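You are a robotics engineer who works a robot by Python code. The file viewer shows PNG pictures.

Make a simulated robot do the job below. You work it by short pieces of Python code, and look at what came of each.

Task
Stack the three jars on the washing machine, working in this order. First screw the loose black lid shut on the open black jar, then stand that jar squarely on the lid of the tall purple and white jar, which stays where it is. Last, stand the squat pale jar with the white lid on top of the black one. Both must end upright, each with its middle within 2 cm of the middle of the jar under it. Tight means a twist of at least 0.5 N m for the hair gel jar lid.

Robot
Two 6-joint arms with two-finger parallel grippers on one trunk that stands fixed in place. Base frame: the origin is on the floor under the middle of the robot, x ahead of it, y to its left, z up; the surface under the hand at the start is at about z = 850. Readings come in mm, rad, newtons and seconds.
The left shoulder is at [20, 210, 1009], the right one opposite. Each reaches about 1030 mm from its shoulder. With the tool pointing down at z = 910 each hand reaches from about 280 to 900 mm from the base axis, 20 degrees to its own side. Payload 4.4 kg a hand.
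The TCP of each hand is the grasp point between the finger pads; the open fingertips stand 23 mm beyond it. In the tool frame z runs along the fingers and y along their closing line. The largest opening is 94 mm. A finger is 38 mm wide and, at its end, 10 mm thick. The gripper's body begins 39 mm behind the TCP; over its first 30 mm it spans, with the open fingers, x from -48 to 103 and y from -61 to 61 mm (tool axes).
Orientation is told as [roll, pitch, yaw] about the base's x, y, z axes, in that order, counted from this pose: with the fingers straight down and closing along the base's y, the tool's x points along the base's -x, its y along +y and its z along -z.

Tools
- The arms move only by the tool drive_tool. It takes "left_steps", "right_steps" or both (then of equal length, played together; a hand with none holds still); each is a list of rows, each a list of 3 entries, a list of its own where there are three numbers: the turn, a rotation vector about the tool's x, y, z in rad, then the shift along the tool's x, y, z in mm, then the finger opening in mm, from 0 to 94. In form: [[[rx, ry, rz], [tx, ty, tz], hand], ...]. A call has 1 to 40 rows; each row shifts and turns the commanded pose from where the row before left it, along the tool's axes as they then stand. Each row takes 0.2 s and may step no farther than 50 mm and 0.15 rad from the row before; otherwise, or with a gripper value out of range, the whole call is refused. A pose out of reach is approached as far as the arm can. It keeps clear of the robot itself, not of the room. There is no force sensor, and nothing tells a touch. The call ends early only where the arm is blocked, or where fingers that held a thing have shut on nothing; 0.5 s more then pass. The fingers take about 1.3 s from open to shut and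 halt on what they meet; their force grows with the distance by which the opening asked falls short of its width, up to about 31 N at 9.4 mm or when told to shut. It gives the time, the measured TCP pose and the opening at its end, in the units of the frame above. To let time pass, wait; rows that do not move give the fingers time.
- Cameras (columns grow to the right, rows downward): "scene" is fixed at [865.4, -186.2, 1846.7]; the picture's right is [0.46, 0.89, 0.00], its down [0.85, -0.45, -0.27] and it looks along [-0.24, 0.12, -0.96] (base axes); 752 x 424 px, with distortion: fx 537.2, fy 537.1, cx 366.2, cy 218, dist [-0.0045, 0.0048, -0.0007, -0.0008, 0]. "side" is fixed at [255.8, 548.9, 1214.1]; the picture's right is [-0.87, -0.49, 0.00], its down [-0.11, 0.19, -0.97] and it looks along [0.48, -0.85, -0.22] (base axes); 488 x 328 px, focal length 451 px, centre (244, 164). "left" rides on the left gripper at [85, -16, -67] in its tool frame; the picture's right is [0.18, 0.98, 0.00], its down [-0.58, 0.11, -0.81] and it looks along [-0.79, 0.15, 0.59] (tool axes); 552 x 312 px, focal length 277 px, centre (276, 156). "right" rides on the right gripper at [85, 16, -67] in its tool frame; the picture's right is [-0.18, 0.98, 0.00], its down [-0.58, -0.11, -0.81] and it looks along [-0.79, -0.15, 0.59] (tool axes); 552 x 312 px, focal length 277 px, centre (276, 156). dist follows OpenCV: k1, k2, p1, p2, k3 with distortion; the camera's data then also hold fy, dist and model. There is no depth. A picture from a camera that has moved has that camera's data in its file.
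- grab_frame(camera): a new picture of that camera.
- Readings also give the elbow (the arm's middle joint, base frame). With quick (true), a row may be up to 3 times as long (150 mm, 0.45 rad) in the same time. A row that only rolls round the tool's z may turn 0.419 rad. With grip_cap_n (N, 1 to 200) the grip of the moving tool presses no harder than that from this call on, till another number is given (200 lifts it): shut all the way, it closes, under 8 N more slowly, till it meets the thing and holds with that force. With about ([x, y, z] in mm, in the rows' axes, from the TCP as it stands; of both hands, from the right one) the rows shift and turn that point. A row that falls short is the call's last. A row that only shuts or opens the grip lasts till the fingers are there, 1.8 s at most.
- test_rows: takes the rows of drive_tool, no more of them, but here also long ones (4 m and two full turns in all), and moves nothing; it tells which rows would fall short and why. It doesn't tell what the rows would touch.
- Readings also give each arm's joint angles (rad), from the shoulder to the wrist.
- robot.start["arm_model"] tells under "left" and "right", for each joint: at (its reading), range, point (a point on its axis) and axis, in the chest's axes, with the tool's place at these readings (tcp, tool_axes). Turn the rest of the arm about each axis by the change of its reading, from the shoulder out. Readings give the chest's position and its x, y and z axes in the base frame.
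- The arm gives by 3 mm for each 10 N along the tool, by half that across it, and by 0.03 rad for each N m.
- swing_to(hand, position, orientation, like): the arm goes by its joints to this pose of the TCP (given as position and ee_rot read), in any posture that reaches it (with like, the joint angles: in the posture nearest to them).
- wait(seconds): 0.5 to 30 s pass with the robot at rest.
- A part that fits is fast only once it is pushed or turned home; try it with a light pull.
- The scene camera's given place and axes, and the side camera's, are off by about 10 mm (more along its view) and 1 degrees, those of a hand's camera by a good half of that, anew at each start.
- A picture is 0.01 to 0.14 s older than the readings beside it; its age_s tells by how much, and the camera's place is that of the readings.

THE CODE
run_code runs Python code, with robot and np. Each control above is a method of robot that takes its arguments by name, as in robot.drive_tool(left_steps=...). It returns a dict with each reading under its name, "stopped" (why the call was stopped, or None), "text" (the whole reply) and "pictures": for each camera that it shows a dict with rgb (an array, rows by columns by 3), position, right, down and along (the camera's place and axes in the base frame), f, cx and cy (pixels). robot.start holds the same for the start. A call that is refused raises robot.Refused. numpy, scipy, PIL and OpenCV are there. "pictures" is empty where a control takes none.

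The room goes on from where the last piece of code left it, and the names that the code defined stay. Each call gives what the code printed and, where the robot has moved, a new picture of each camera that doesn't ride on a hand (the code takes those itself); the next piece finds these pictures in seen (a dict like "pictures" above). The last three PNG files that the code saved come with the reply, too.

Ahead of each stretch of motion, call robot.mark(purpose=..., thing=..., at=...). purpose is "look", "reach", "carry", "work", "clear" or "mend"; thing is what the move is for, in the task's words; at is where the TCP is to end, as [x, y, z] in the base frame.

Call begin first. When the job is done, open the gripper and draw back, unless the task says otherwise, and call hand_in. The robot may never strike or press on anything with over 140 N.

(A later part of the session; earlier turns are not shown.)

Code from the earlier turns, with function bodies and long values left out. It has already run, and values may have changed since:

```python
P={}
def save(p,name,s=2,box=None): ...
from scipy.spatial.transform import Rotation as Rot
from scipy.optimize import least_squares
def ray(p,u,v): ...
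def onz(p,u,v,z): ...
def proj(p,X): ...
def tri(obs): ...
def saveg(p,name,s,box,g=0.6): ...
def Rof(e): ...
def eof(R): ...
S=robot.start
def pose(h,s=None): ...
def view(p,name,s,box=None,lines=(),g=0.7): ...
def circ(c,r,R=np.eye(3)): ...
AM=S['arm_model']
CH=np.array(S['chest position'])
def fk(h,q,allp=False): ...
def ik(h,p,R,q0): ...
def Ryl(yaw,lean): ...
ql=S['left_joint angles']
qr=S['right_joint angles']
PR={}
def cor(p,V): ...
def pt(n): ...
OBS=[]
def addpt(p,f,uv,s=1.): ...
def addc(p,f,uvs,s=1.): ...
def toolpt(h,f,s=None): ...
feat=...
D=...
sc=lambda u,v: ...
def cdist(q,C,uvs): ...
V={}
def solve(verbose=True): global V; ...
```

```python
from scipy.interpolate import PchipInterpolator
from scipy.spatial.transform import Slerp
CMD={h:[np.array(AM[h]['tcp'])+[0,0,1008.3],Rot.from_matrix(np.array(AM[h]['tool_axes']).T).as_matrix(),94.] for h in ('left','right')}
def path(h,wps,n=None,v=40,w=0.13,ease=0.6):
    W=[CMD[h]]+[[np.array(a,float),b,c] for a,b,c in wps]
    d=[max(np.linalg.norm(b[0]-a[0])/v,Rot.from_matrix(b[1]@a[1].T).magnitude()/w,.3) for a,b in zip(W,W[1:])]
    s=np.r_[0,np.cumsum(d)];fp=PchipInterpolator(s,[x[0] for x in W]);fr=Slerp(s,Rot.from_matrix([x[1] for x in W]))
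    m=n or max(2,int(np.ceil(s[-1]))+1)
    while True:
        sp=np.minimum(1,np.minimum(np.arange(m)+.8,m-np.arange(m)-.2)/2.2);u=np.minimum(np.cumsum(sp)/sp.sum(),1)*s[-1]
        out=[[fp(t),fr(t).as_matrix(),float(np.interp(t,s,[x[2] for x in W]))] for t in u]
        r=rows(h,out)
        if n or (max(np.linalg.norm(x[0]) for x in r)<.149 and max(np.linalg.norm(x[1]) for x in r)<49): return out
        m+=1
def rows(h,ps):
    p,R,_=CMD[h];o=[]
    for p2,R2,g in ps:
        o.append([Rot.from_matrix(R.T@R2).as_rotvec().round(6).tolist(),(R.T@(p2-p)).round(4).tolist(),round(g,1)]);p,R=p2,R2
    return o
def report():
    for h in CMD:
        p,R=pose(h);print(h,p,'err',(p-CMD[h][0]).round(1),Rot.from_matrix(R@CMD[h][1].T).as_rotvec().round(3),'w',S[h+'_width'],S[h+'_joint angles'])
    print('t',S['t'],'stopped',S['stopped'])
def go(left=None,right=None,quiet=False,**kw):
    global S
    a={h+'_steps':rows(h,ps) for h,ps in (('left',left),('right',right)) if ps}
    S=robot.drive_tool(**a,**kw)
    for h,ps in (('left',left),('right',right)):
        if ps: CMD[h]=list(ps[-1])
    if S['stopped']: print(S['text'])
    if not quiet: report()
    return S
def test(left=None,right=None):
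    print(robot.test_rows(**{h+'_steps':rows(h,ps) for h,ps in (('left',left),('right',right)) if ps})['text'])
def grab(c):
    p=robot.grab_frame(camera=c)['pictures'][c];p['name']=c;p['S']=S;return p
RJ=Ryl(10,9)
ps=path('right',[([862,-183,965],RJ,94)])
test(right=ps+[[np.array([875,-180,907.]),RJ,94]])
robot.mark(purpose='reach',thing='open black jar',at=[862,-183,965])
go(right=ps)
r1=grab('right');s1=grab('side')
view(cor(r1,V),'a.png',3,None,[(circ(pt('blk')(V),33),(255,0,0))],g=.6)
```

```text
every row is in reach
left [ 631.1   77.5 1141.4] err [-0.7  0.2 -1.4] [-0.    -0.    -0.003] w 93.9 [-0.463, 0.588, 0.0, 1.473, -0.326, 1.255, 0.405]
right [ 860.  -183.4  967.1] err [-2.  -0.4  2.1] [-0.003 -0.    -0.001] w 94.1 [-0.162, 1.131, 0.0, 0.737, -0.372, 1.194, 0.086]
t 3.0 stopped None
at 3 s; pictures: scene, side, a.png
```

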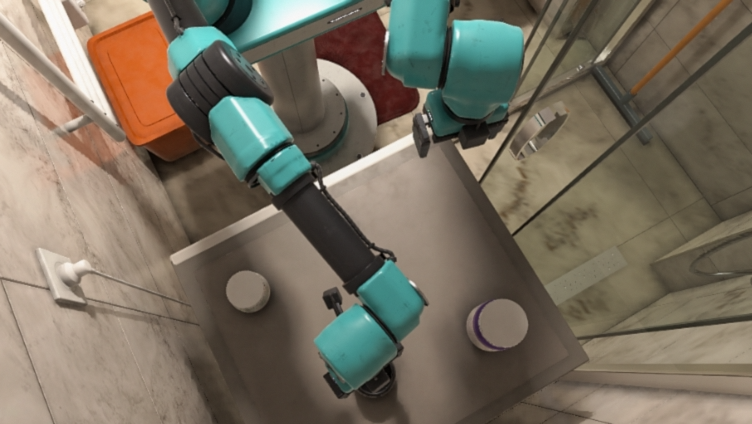

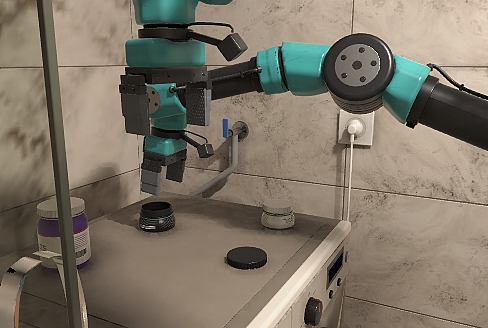

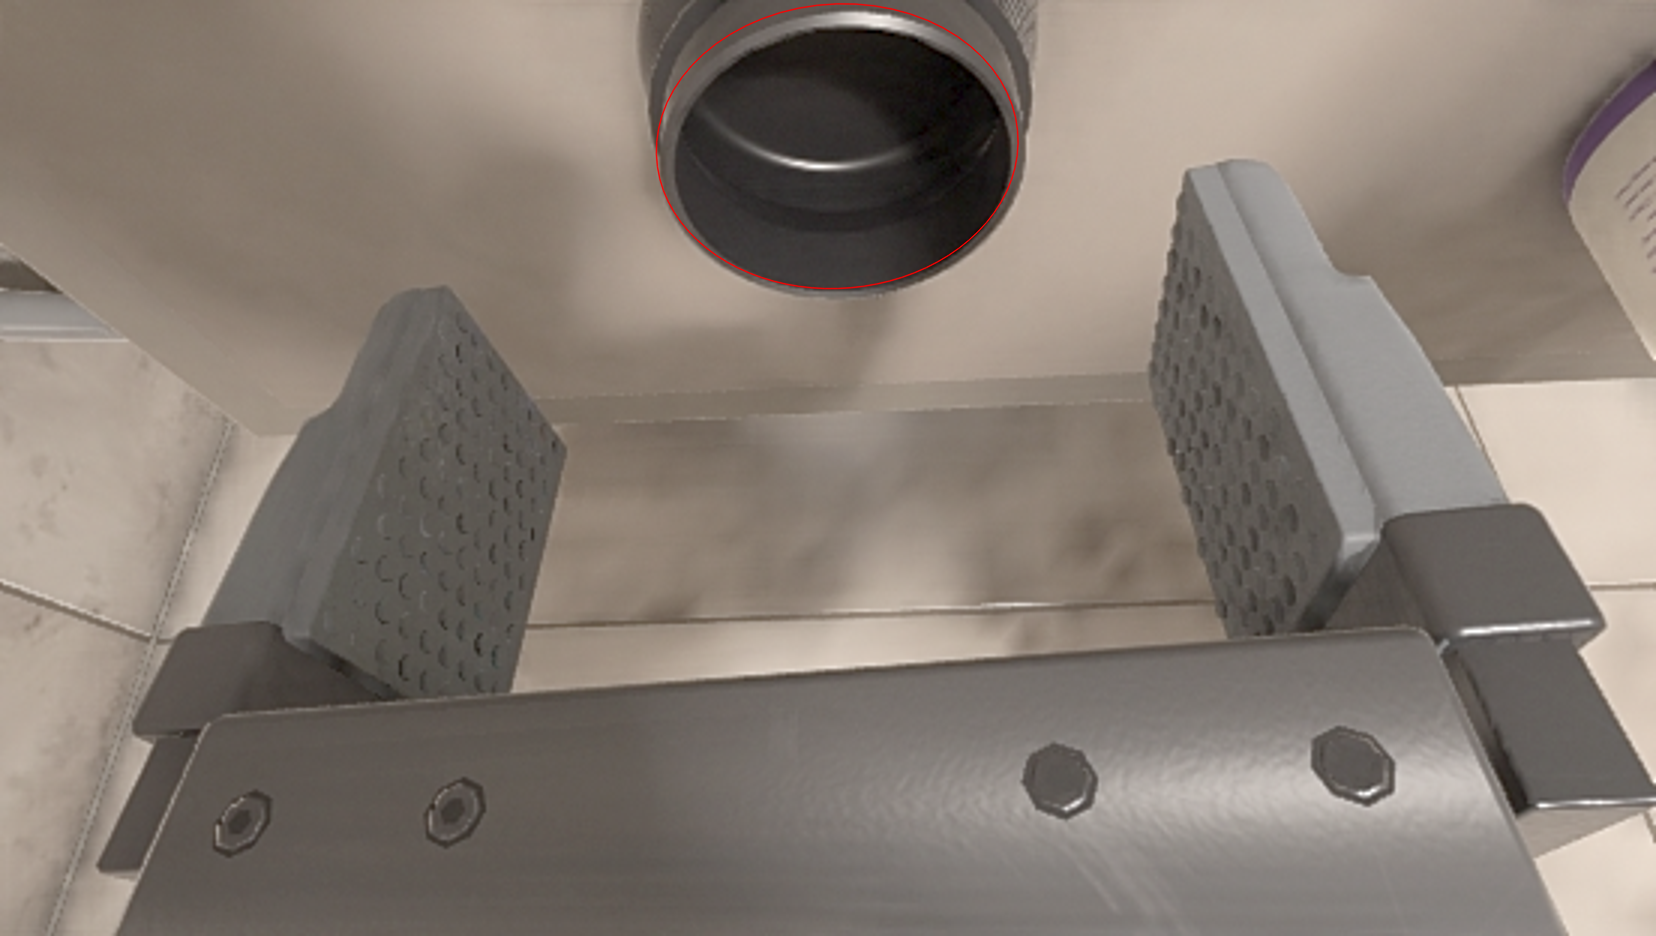

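```python
PR.update(rin=(31,2),rout=(33,1))
addc(r1,lambda V:circ(pt('blk')(V),V['rin']),np.array([(850,28),(760,48),(700,98),(675,165),(700,233),(765,278),(840,290),(920,273),(985,222),(1011,155),(990,90),(930,44)])/3,.7)
addc(r1,lambda V:circ(pt('blk')(V),V['rout']),np.array([(660,170),(690,240),(760,286),(840,299),(925,282),(995,228),(1025,155)])/3,.7)
addpt(r1,pt('cB'),(257/3,436/3),1)
solve()
p,R=pose('right')
def fingers(h,s=None):
    s=s or S;p,R=pose(h,s);w=s[h+'_width']/2
    return [(p+np.array([[-18.3,w*sy,-28],[-18.3,w*sy,23],[18.3,w*sy,23],[18.3,w*sy,-28]])@R.T,(255,255,0)) for sy in (-1,1)]
b=pt('blk')(V)
L=[(circ(b,V['rout']),(255,0,0)),(circ(b-[0,0,14.5],36),(0,255,0)),(circ(b-[0,0,49],34),(0,0,255))]
view(cor(s1,V),'b.png',11,(120,155,210,245),L+fingers('right'),g=.5)
view(cor(r1,V),'a.png',8,(200,0,360,110),L,g=.5)
view(cor(P['right'],V),'c.png',11,(405,5,495,85),L,g=.5)
```

```text
scenet0=-1.9±6.0, scener0=-0.001, scenet1=-1.0±6.4, scener1=-0.001, scenet2=-0.7±3.7, scener2=-0.015, sidet0=-1.1±1.6, sider0=-0.000, sidet1=6.6±1.6, sider1=0.006, sidet2=2.2±2.8, sider2=0.001, leftt0=1.1±0.3, leftr0=-0.004, leftt1=-0.5±0.5, leftr1=0.002, leftt2=-8.7±0.7, leftr2=-0.000, rightt0=-0.4±0.2, rightr0=-0.007, rightt1=-3.6±0.5, rightr1=-0.000, rightt2=3.1±0.7, rightr2=0.002, xf=18.3±0.2, yf=47.8±0.3, zf=22.8±0.4, xb=18.2±0.3, zb=-28.2±0.5, xr=25.9±0.5, yr=46.9±0.4, zr=-39.1±0.5, xs=26.5±0.4, ya=39.1±0.3, yb=21.4±0.2, zs=-47.9±0.5, zt=850.0±2.0, lidx=622.9±1.3, lidy=-123.1±1.7, lidz=860.8±1.7, palex=649.4±1.6, paley=-315.4±2.0, palez=900.8±1.9, blkx=879.2±1.2, blky=-178.7±0.2, blkz=898.2±1.3, purx=902.8±1.7, pury=45.5±1.0, purz=961.7±1.3, cAx=1032.6±2.9, cAy=179.2±2.2, cAz=849.7±2.4, cBx=1055.8±3.1, cBy=-410.8±2.5, cBz=845.8±1.9, tapx=900.0±50.0, tapy=-430.0±50.0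, tapz=1020.0±50.0, rin=30.6±0.4, rout=33.3±0.4
[(5, 'left', 1.4), (17, 'right', 1.6), (34, 'side', 1.6), (44, 'right', 1.6)]
at 3 s; pictures: b.png, a.png, c.png
```

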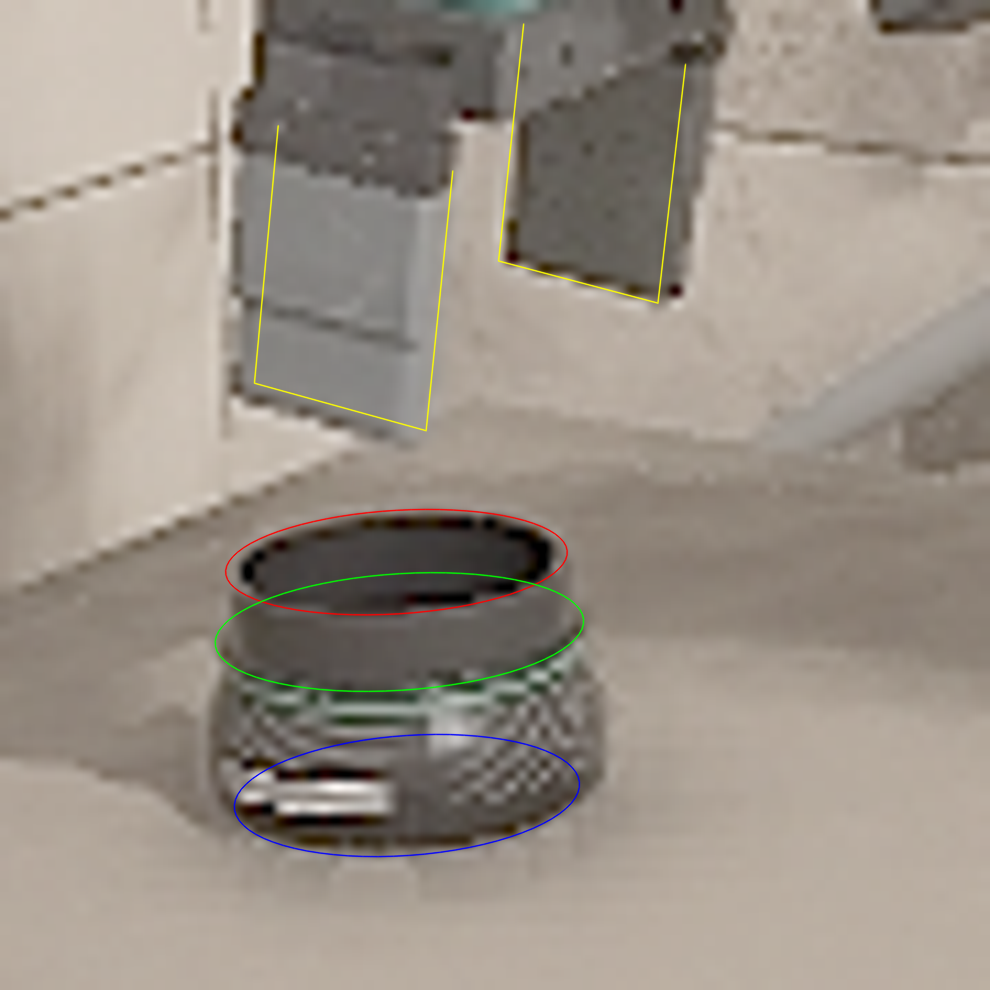

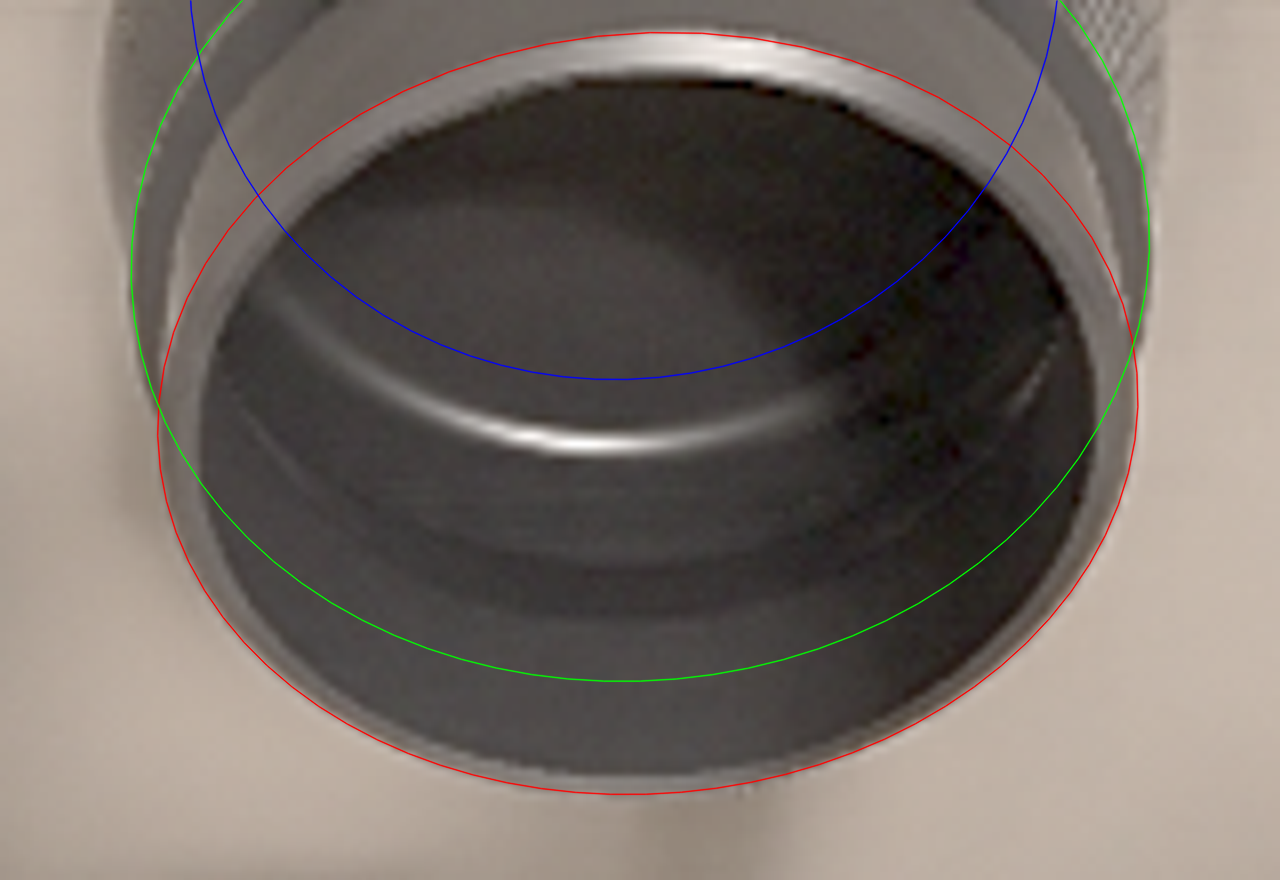

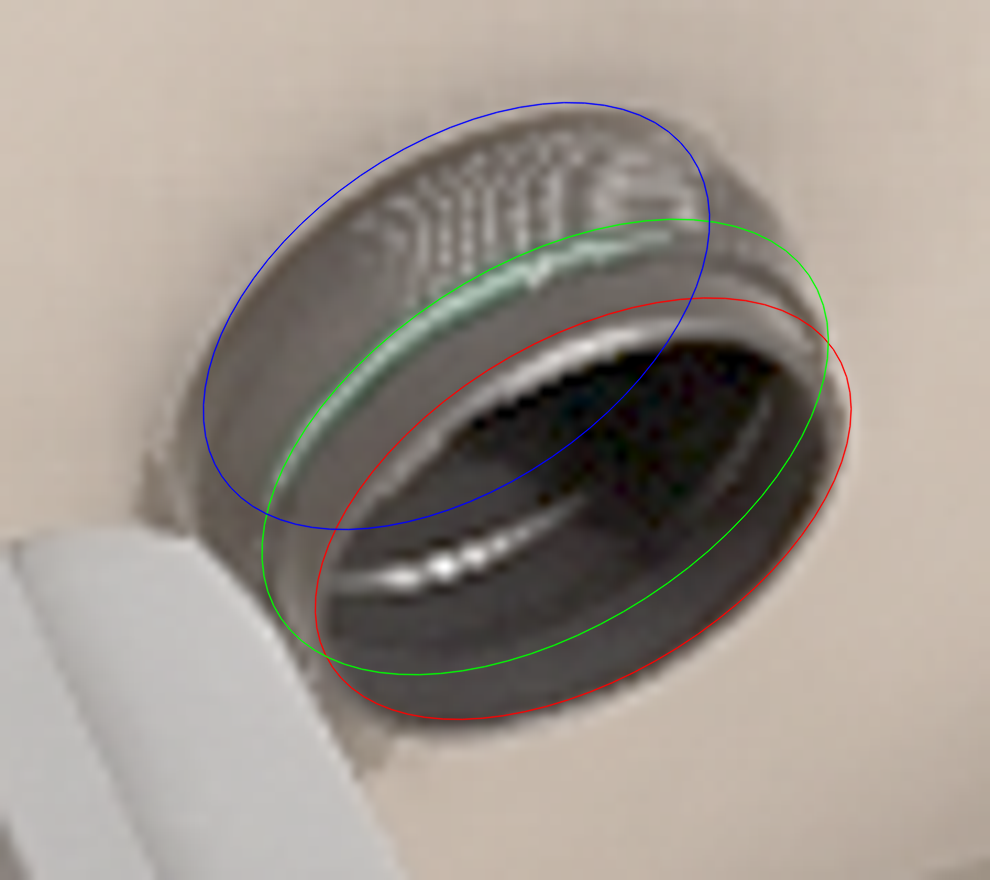

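```python
tg=np.array([877.2,-179.0,909.8])
robot.mark(purpose='reach',thing='open black jar',at=tg.tolist())
go(right=path('right',[([874,-179.5,935],RJ,88),(tg,RJ,80)],v=16))
r2=grab('right');s2=grab('side')
view(cor(s2,V),'b.png',11,(120,155,210,245),L+fingers('right'),g=.5)
view(cor(r2,V),'a.png',4,(120,0,460,230),L+fingers('right'),g=.6)
```

```text
left [ 631.    77.5 1141.4] err [-0.8  0.2 -1.4] [-0.    -0.    -0.003] w 93.9 [-0.463, 0.588, 0.0, 1.473, -0.326, 1.255, 0.405]
right [ 876.7 -179.4  911.1] err [-0.5 -0.4  1.3] [-0.003  0.002 -0.003] w 81.7 [-0.141, 1.243, 0.0, 0.634, -0.37, 1.178, 0.07]
t 4.3 stopped None
at 4 s; pictures: scene, side, b.png, a.png
```

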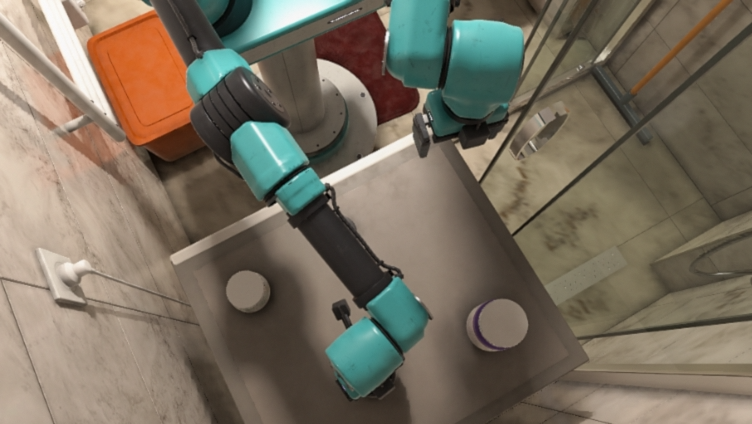

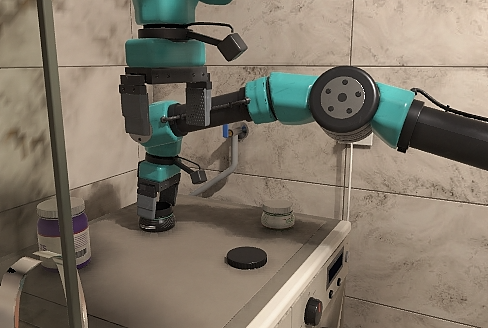

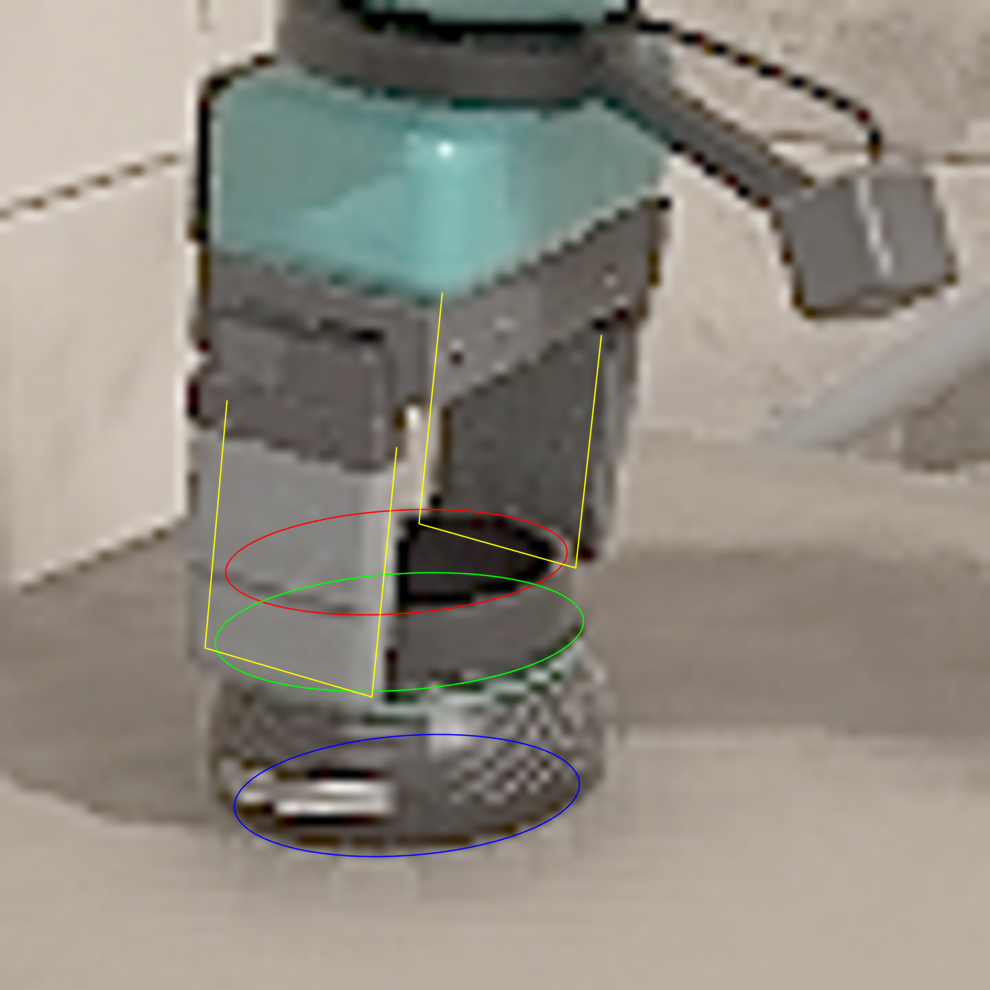

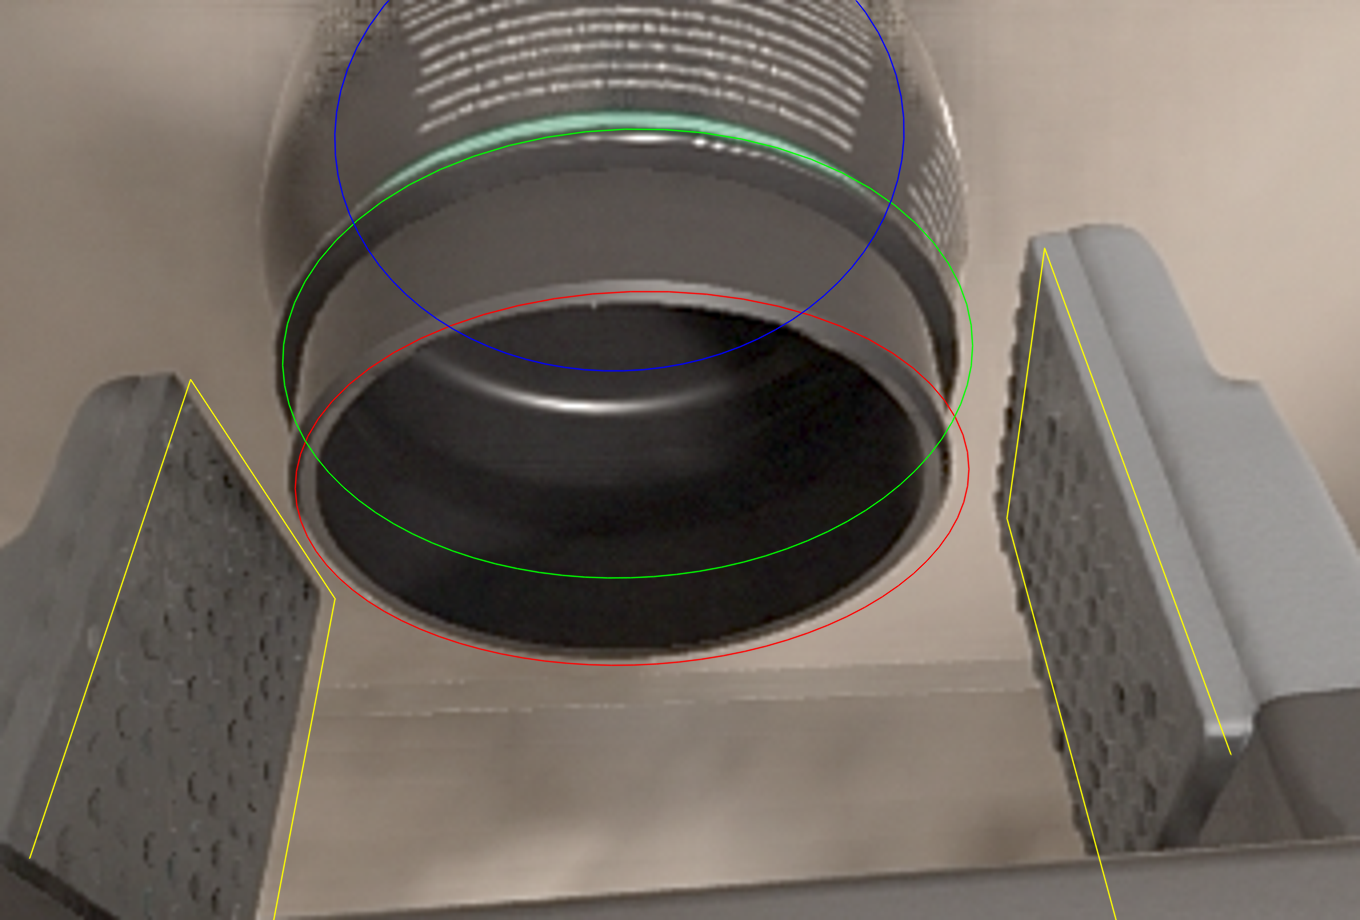

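```python
def grab(c):
    global S
    r=robot.grab_frame(camera=c);p=r['pictures'][c];p['name']=c
    if 'right_position' in r: S=r
    p['S']=S;return p
r2=grab('right');report()
addc(r2,lambda V:circ(pt('blk')(V),V['rin']),np.array([(640,302),(480,323),(360,395),(316,480),(360,570),(480,632),(620,648),(770,617),(880,552),(925,462),(880,378),(770,320)])/4+(120,0),.7)
addc(r2,lambda V:circ(pt('blk')(V),V['rout']),np.array([(289,480),(953,465),(640,280),(620,660)])/4+(120,0),.7)
def grip(h,w,n=1,**kw):
    return go(**{h:[[CMD[h][0],CMD[h][1],w]]*n},**kw)
grip('right',50)
r3=grab('right');report()
solve()
view(cor(r3,V),'a.png',4,(120,0,460,230),[(circ(pt('blk')(V),V['rout']),(255,0,0))]+fingers('right'),g=.6)
```

```text
left [ 631.    77.5 1141.4] err [-0.8  0.2 -1.4] [-0.    -0.    -0.003] w 93.9 [-0.463, 0.588, 0.0, 1.473, -0.326, 1.255, 0.405]
right [ 876.7 -179.4  911.1] err [-0.5 -0.4  1.3] [-0.003  0.002 -0.003] w 81.7 [-0.141, 1.243, 0.0, 0.634, -0.37, 1.178, 0.07]
t 4.3 stopped None
left [ 631.    77.5 1141.4] err [-0.8  0.2 -1.4] [ 0.     0.002 -0.003] w 93.9 [-0.463, 0.588, 0.0, 1.473, -0.326, 1.255, 0.405]
right [ 876.8 -179.4  911.3] err [-0.4 -0.4  1.5] [-0.003  0.002 -0.003] w 66.6 [-0.141, 1.243, 0.0, 0.634, -0.37, 1.178, 0.07]
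t 5.1 stopped None
left [ 631.    77.5 1141.4] err [-0.8  0.2 -1.4] [ 0.     0.002 -0.003] w 93.9 [-0.463, 0.588, 0.0, 1.473, -0.326, 1.255, 0.405]
right [ 876.8 -179.4  911.3] err [-0.4 -0.4  1.5] [-0.003  0.002 -0.003] w 66.6 [-0.141, 1.243, 0.0, 0.634, -0.37, 1.178, 0.07]
t 5.1 stopped None
scenet0=-1.2±6.0, scener0=-0.001, scenet1=-0.5±6.4, scener1=-0.003, scenet2=-4.4±3.5, scener2=-0.019, sidet0=-0.6±1.5, sider0=-0.002, sidet1=5.7±1.5, sider1=0.005, sidet2=-0.8±2.5, sider2=-0.001, leftt0=0.8±0.3, leftr0=-0.002, leftt1=-0.0±0.5, leftr1=0.004, leftt2=-9.2±0.7, leftr2=-0.000, rightt0=0.2±0.2, rightr0=-0.003, rightt1=-3.1±0.4, rightr1=-0.005, rightt2=2.7±0.6, rightr2=0.002, xf=18.3±0.2, yf=48.0±0.3, zf=22.8±0.4, xb=18.2±0.3, zb=-28.5±0.5, xr=25.7±0.5, yr=47.2±0.4, zr=-39.4±0.5, xs=25.9±0.4, ya=39.5±0.3, yb=21.7±0.2, zs=-48.2±0.5, zt=850.0±2.0, lidx=623.1±1.3, lidy=-124.6±1.7, lidz=858.8±1.5, palex=650.1±1.5, paley=-317.9±1.9, palez=898.8±1.7, blkx=881.2±0.8, blky=-179.4±0.1, blkz=895.6±0.7, purx=903.8±1.5, pury=46.0±0.9, purz=960.2±1.2, cAx=1033.4±2.8, cAy=180.4±2.2, cAz=848.7±2.4, cBx=1055.3±3.0, cBy=-412.9±2.4, cBz=844.6±1.8, tapx=900.0±50.0, tapy=-430.0±50.0, tapz=1020.0±50.0, rin=31.2±0.2, rout=33.9±0.2
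[(5, 'left', 1.5), (17, 'right', 1.6), (34, 'side', 2.2), (44, 'right', 2.1), (51, 'right', 1.3)]
at 5 s; pictures: scene, side, a.png
```

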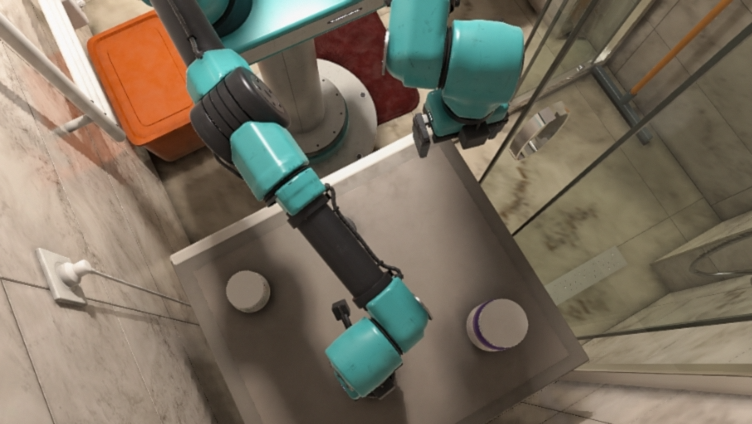

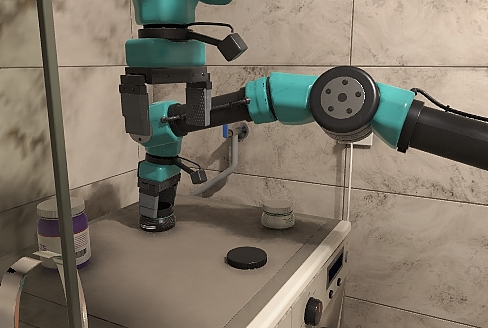

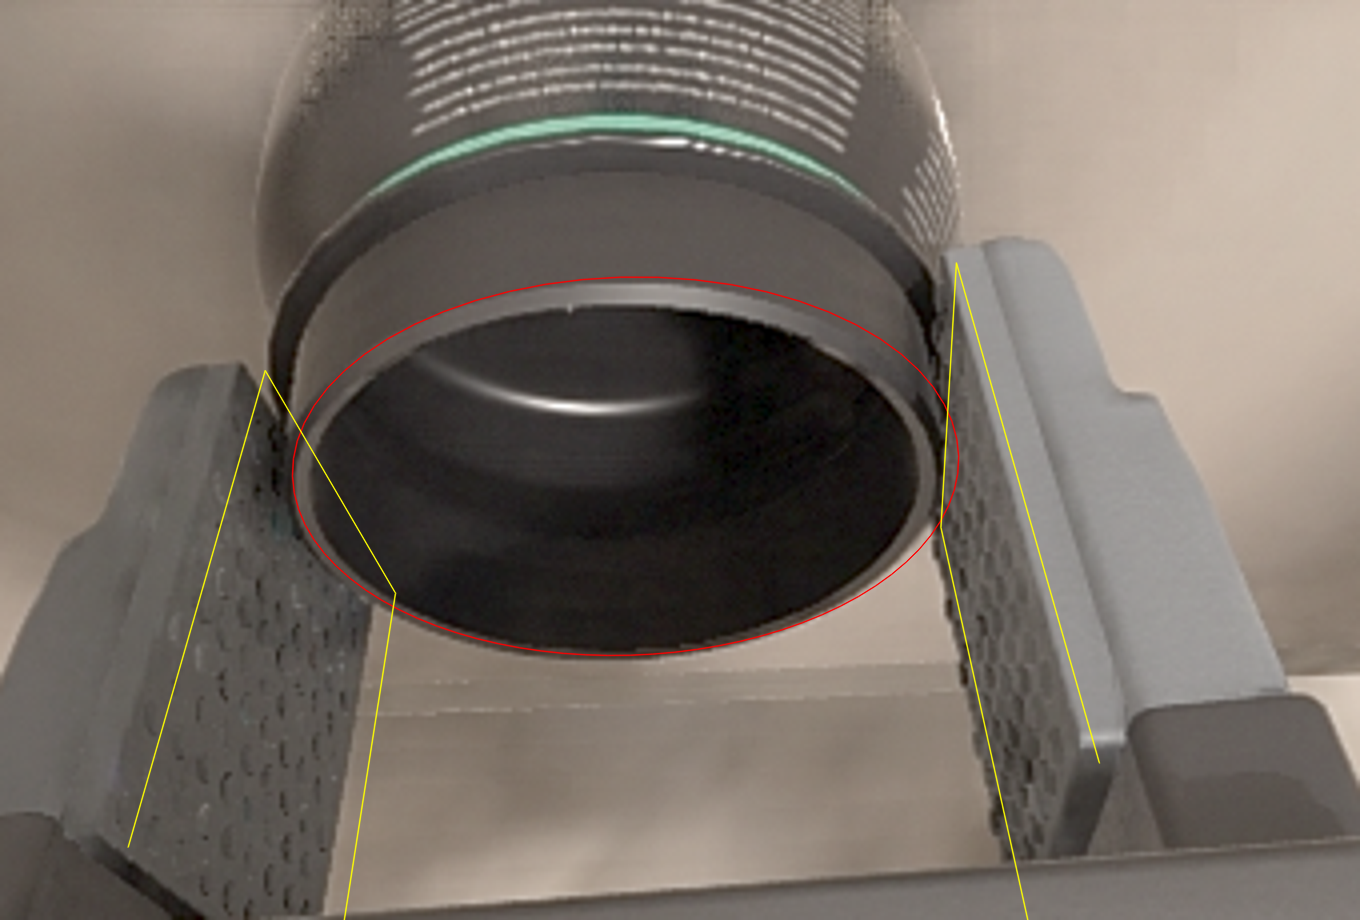

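```python
P['right']['S']=robot.start;P['left']['S']=robot.start
for q in (P['right'],r1,r2,r3):
    p,R=pose('right',q['S']);print((R.T@(q['position']-p)).round(2),(R.T@q['along']).round(4),(R.T@q['right']).round(4))
RL=Ryl(-10,90);J=np.array([720,40,1000.]);PL=J-13*RL[:,2]
q1,e=ik('left',PL,RL,[-.3,.7,0,1.8,0,-1,0.3]);print(q1,e,PL)
for t in np.linspace(0,1,6):
    p,R,pts=fk('left',np.array(ql)*(1-t)+q1*t,1);print(p.round(),pts[3].round(),pts[5].round(),(p+R@[112,-16,-80]).round())
ps=path('left',[(PL,RL,94)]);test(left=ps)
q=ql
for p,R,_ in ps:
    q,e=ik('left',p,R,q);print(q,e)
```

```text
[ 84.07  17.35 -67.8 ] [-0.7921 -0.1483  0.5921] [-0.1849  0.9828 -0.0012]
[ 83.29  16.49 -66.19] [-0.7906 -0.1494  0.5938] [-1.858e-01  9.826e-01 -2.000e-04]
[ 84.18  15.62 -66.13] [-0.7916 -0.1472  0.593 ] [-1.831e-01  9.831e-01 -3.000e-04]
[ 84.31  15.53 -66.05] [-0.7918 -0.1473  0.5928] [-1.831e-01  9.831e-01 -3.000e-04]
[-0.372  0.832  0.     1.96   0.225 -1.169 -0.422] 0.0 [ 707.19749921   42.25742631 1000.        ]
[ 632.   78. 1143.] [ 282.  213. 1397.] [ 631.   79. 1320.] [ 519.   84. 1223.]
[ 668.   21. 1082.] [ 300.  205. 1384.] [ 629.   70. 1247.] [ 542.   57. 1127.]
[ 697.  -17. 1042.] [ 318.  198. 1370.] [ 617.   65. 1177.] [ 567.   28. 1042.]
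[ 718.  -25. 1019.] [ 335.  192. 1355.] [ 597.   64. 1112.] [592.   9. 973.]
[ 724.   -3. 1006.] [ 352.  186. 1339.] [ 568.   67. 1052.] [614.  11. 922.]
[ 707.   42. 1000.] [ 367.  180. 1322.] [ 533.   73. 1000.] [626.  40. 888.]
left hand would fall short: row 10, 11, 12, 13, 14 (row 10: joint 4 at its end (1 is at the shoulder); short by 4.0 mm and 0.035 rad; another posture of the arm reaches the last pose)
[-0.464  0.579  0.     1.506 -0.349  1.192  0.421] 0.0
[-0.464  0.557  0.     1.585 -0.409  1.046  0.467] 0.0
[-0.461  0.534  0.     1.684 -0.51   0.865  0.551] 0.0
[-0.451  0.517  0.     1.788 -0.666  0.685  0.687] 0.0
[-0.425  0.506  0.     1.898 -0.934  0.515  0.928] 0.0
[-0.367  0.504  0.     2.001 -1.409  0.386  1.349] 0.0
[-0.285  0.518  0.     2.046 -2.002  0.353  1.864] 0.0
[-0.226  0.547  0.     2.046 -2.461  0.408  2.261] 0.0
[-0.192  0.586  0.     2.042 -2.749  0.523  2.508] 0.0
[-0.184  0.632  0.     2.044 -2.862  0.675  2.609] 8.16
[-0.199  0.686  0.     2.046 -2.862  0.841  2.632] 27.43
[-0.213  0.746  0.     2.04  -2.862  1.009  2.661] 45.49
[-0.223  0.8    0.     2.028 -2.862  1.148  2.689] 59.28
[-0.226  0.825  0.     2.021 -2.862  1.209  2.702] 65.11
at 5 s; pictures: scene, side
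```

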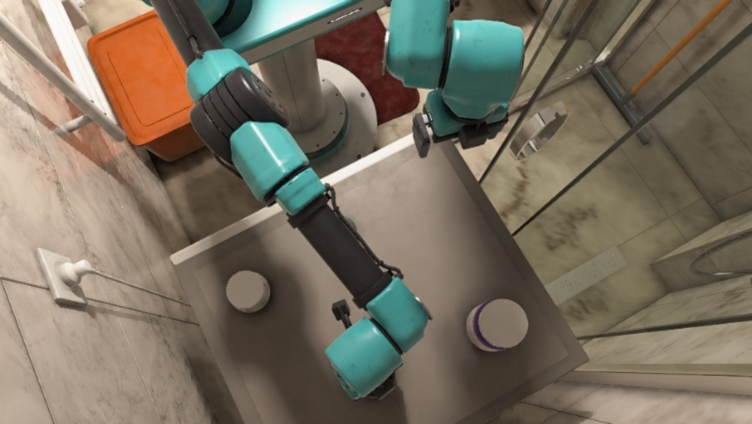

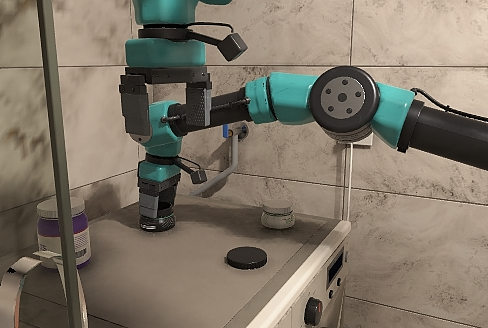

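```python
robot.mark(purpose='reach',thing='open black jar',at=PL.round(1).tolist())
S=robot.swing_to(hand='left',position=PL.tolist(),orientation=[0,-np.pi/2,float(np.radians(-10))],like=q1.tolist())
print(S['text'])
CMD['left']=[PL,RL,94.];report()
l4=grab('left');s4=grab('side');c4=grab('scene')
view(cor(s4,V),'b.png',5,(80,130,330,300),fingers('right')+fingers('left'),g=.6)
view(cor(l4,V),'a.png',2,None,fingers('left'),g=.6)
```

```text
t: 9.5
left_position: [706.7, 42.3, 999.6]
left_ee_rot: [1.427, -1.568, -1.604]
left_width: 93.9
left_joint angles: [-0.37, 0.831, 0.0, 1.962, 0.222, -1.169, -0.424]
left_elbow: [366.3, 179.5, 1324.2]
right_position: [876.7, -179.4, 911.3]
right_ee_rot: [-0.003, -0.155, 0.172]
right_width: 66.6
right_joint angles: [-0.141, 1.243, 0.0, 0.634, -0.37, 1.178, 0.07]
right_elbow: [469.7, -189.2, 1135.4]
chest position: [-0.3, 0.7, 1008.1]
chest axes: [[1.0, 0.0, 0.0], [0.0, 1.0, 0.0], [0.0, 0.0, 1.0]]
left [706.7  42.3 999.6] err [-0.5  0.  -0.4] [ 0.003 -0.    -0.002] w 93.9 [-0.37, 0.831, 0.0, 1.962, 0.222, -1.169, -0.424]
right [ 876.7 -179.4  911.3] err [-0.5 -0.4  1.5] [-0.003  0.002 -0.003] w 66.6 [-0.141, 1.243, 0.0, 0.634, -0.37, 1.178, 0.07]
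t 9.5 stopped None
at 9 s; pictures: scene, side, b.png, a.png
```

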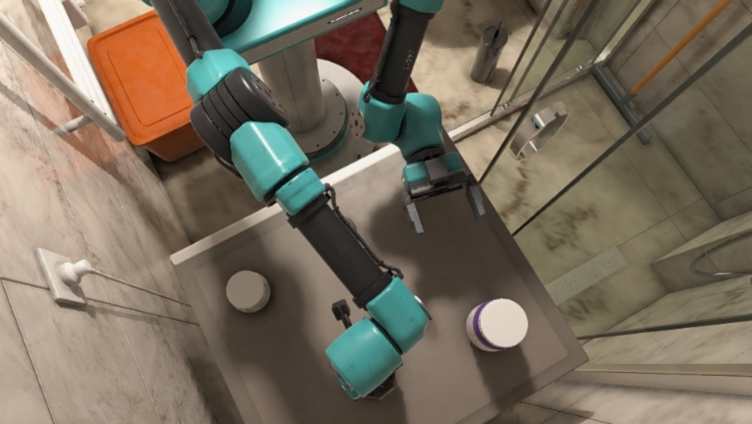

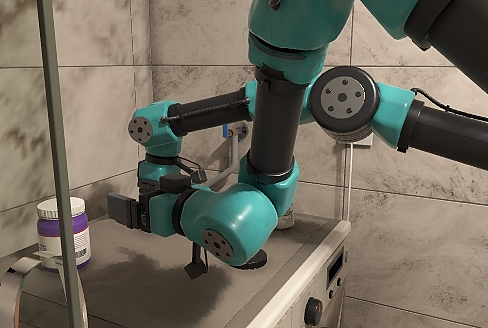

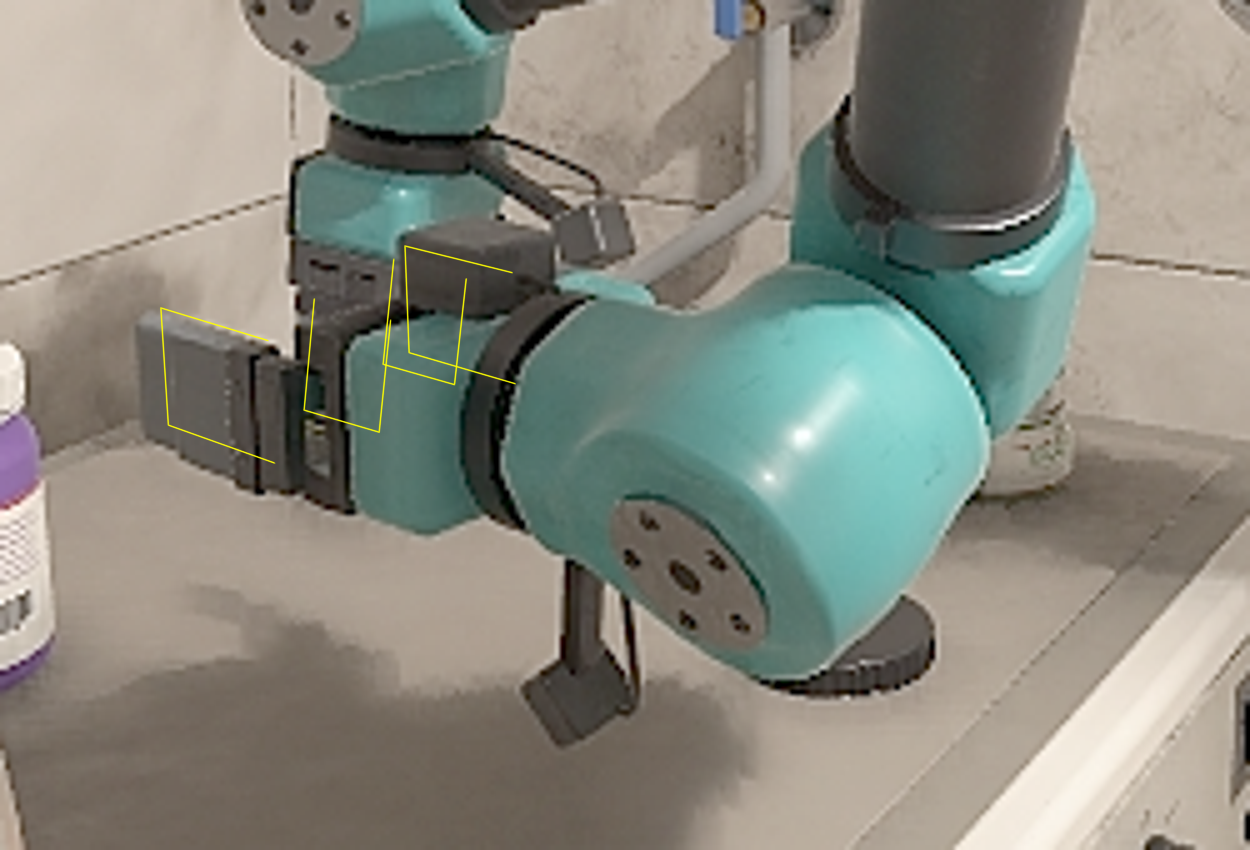

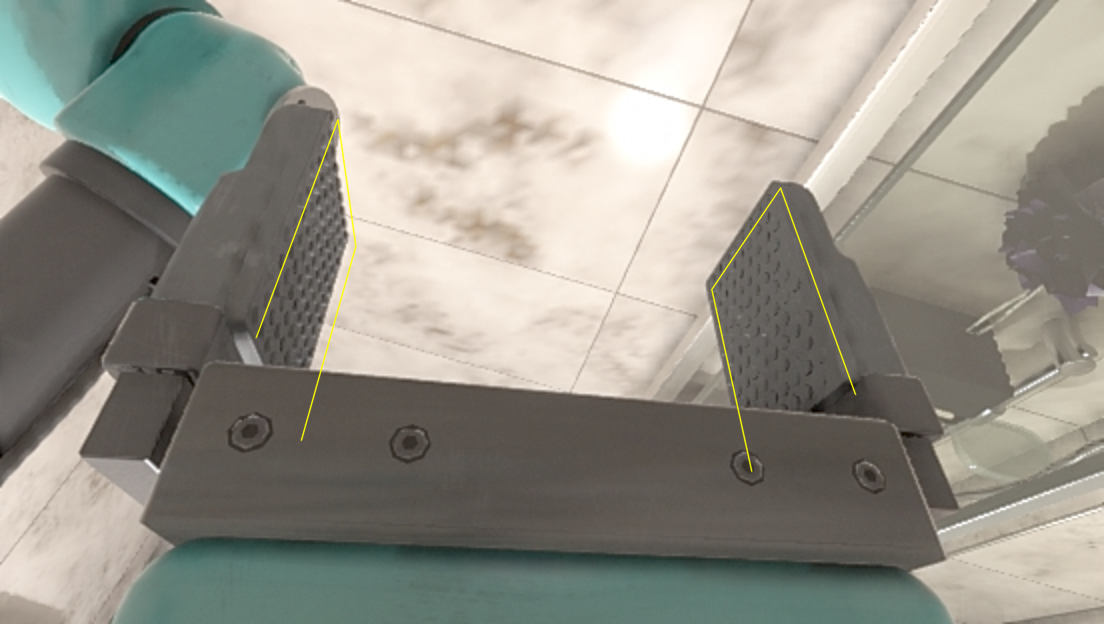

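```python
def mount(h):
    s=1 if h=='right' else -1
    a=np.array([-.7915,-.1485*s,.5929]);a/=np.linalg.norm(a);r=np.array([-.1844*s,.9829,0]);r-=a*(a@r);r/=np.linalg.norm(r)
    return np.array([84.6,16*s,-66.8]),np.c_[r,np.cross(a,r),a]
def tcam(p):
    o,M=mount(p['name']);q=dict(p);q['position']=o;q['right'],q['down'],q['along']=M.T;q.pop('nz',None);return q
def bestpose(p):
    o,M=mount(p['name']);a,R=pose(p['name'],p['S'])
    R2=np.c_[p['right'],p['down'],p['along']]@M.T;Rm=Rot.from_matrix([R,R2]).mean().as_matrix()
    return (a+p['position']-Rm@o)/2,Rm
def wcam(p,nz=None):
    o,M=mount(p['name']);a,R=bestpose(p);q=dict(p);q['position']=a+R@o;q['right'],q['down'],q['along']=(R@M).T
    if nz:
        q['nz']=nz
        for i in range(3): PR[f'_{nz}t{i}']=(0,.5);PR[f'_{nz}r{i}']=(0,.0015)
    return q
def cor(p,V):
    q=dict(p);M=np.c_[p['right'],p['down'],p['along']];o=p['position']
    for c in [p['name']]+(['_'+p['nz']] if 'nz' in p else []):
        o=o+M@[V.get(f'{c}t{i}',0) for i in range(3)];M=M@Rot.from_rotvec([V.get(f'{c}r{i}',0) for i in range(3)]).as_matrix()
    q['position']=o;q['right'],q['down'],q['along']=M.T;return q
old=OBS[24:];OBS.clear()
TC={h:tcam(P[h]) for h in D}
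for h in D:
    for k,v in D[h].items():
        for s,uv in zip((-1,1),v): addpt(TC[h],feat[k](s),np.array(uv)/3.5+(30,40),.4 if k[0]=='s' else .8)
mp={id(P['left']):wcam(P['left'],'l0'),id(P['right']):wcam(P['right'],'r0'),id(r1):wcam(r1,'r1'),id(r2):wcam(r2,'r2')}
for i,o in enumerate(old):
    if i+24==34: continue
    OBS.append((o[0],mp.get(id(o[1]),o[1]))+o[2:])
PR['rout']=(33.5,.4)
_solve=solve
def solve(keys=None):
    _solve(False);print({k:round(float(v),3 if k[-2]=='r' and k[-1].isdigit() else 1) for k,v in V.items() if k[0]!='_' and (keys is None or k.startswith(keys))})
solve()
a,R=bestpose(r2);rim_t=R.T@(pt('blk')(V)-a);print(a,rim_t)
view(cor(c4,V),'a.png',8,(390,150,510,250),fingers('left'),g=.6)
```

```text
{'scenet0': -1.0, 'scener0': 0.001, 'scenet1': 0.7, 'scener1': -0.001, 'scenet2': -2.0, 'scener2': -0.015, 'sidet0': 1.2, 'sider0': -0.001, 'sidet1': 6.8, 'sider1': 0.002, 'sidet2': -0.3, 'sider2': 0.002, 'leftt0': 0.3, 'leftr0': -0.003, 'leftt1': 2.6, 'leftr1': 0.005, 'leftt2': -8.8, 'leftr2': -0.001, 'rightt0': 1.3, 'rightr0': -0.004, 'rightt1': -2.2, 'rightr1': -0.002, 'rightt2': 2.7, 'rightr2': 0.003, 'xf': 18.3, 'yf': 47.8, 'zf': 22.9, 'xb': 18.1, 'zb': -28.2, 'xr': 25.8, 'yr': 47.0, 'zr': -39.2, 'xs': 26.2, 'ya': 39.2, 'yb': 21.5, 'zs': -48.0, 'zt': 850.0, 'lidx': 623.6, 'lidy': -122.3, 'lidz': 859.7, 'palex': 650.3, 'paley': -314.9, 'palez': 899.8, 'blkx': 880.6, 'blky': -178.0, 'blkz': 897.2, 'purx': 904.7, 'pury': 46.3, 'purz': 961.2, 'cAx': 1034.4, 'cAy': 180.3, 'cAz': 849.2, 'cBx': 1051.4, 'cBy': -409.1, 'cBz': 847.9, 'tapx': 900.0, 'tapy': -430.0, 'tapz': 1020.0, 'rin': 31.1, 'rout': 33.7}
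[ 876.98809109 -179.51190695  910.80279756] [-1.71867777  0.94816205 14.06962361]
at 9 s; pictures: a.png
```

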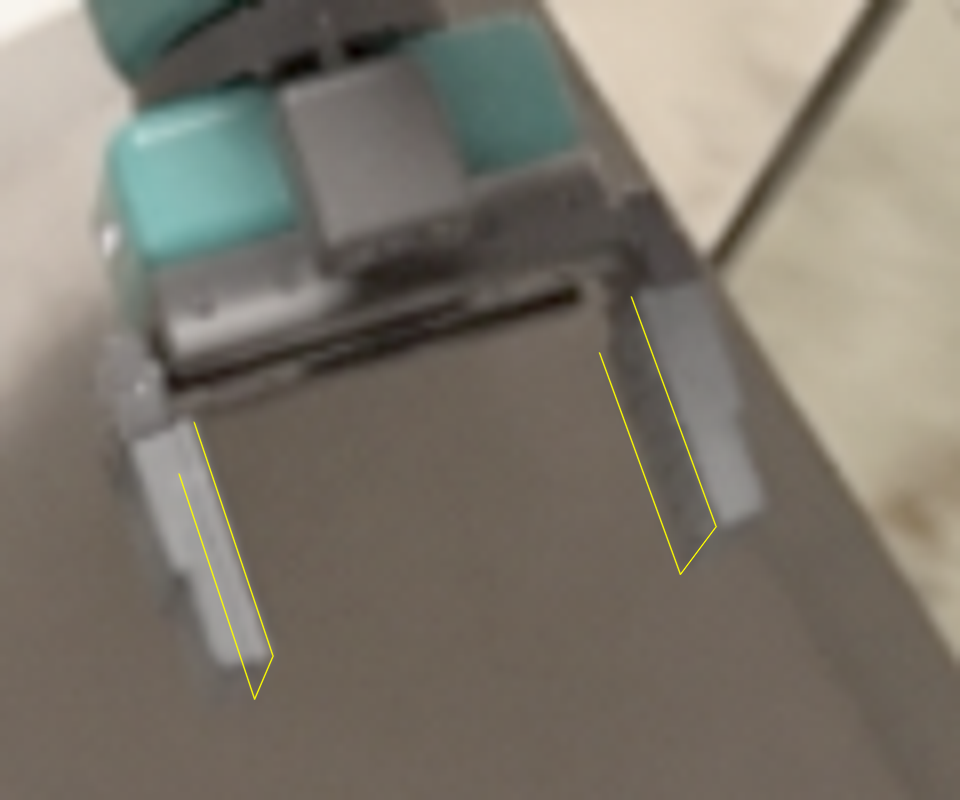

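```python
rim_t=np.array([-1.7,.3,14.1])
RH=Ryl(80,9);PH=np.array([720,40,1030.5])-RH@rim_t
u=RL[:,2]
ps=path('right',[([872,-175,945],Ryl(12,9),50),([815,-50,1035],Ryl(55,9),50),(PH+55*u,RH,50),(PH,RH,50)],v=34)
test(right=ps)
robot.mark(purpose='carry',thing='open black jar',at=PH.round(1).tolist())
go(right=ps)
l5=grab('left');r5=grab('right');s5=grab('side')
a,R=bestpose(r5);b=a+R@rim_t;print(b)
L=[(circ(b,33.7),(255,0,0)),(circ(b-[0,0,14.5],36),(0,255,0)),(circ(b-[0,0,48.5],32),(0,0,255))]
view(cor(s5,V),'b.png',10,(90,140,210,245),L+fingers('right'),g=.5)
view(cor(wcam(l5),V),'a.png',3,(60,0,480,260),L,g=.6)
view(cor(wcam(r5),V),'c.png',3,(60,0,500,260),L+fingers('left'),g=.6)
```

```text
every row is in reach
left [706.8  42.  999.4] err [-0.4 -0.3 -0.6] [ 0.003  0.    -0.001] w 93.9 [-0.372, 0.831, 0.0, 1.962, 0.222, -1.168, -0.424]
right [ 719.4   36.6 1045.3] err [-0.2  0.5  1.1] [-0.005  0.002 -0.005] w 66.6 [-0.473, 0.911, 0.0, 1.168, -0.209, 1.14, -0.827]
t 12.4 stopped None
[ 720.77627756   39.77668839 1031.92683852]
at 12 s; pictures: scene, side, b.png, a.png, c.png
```

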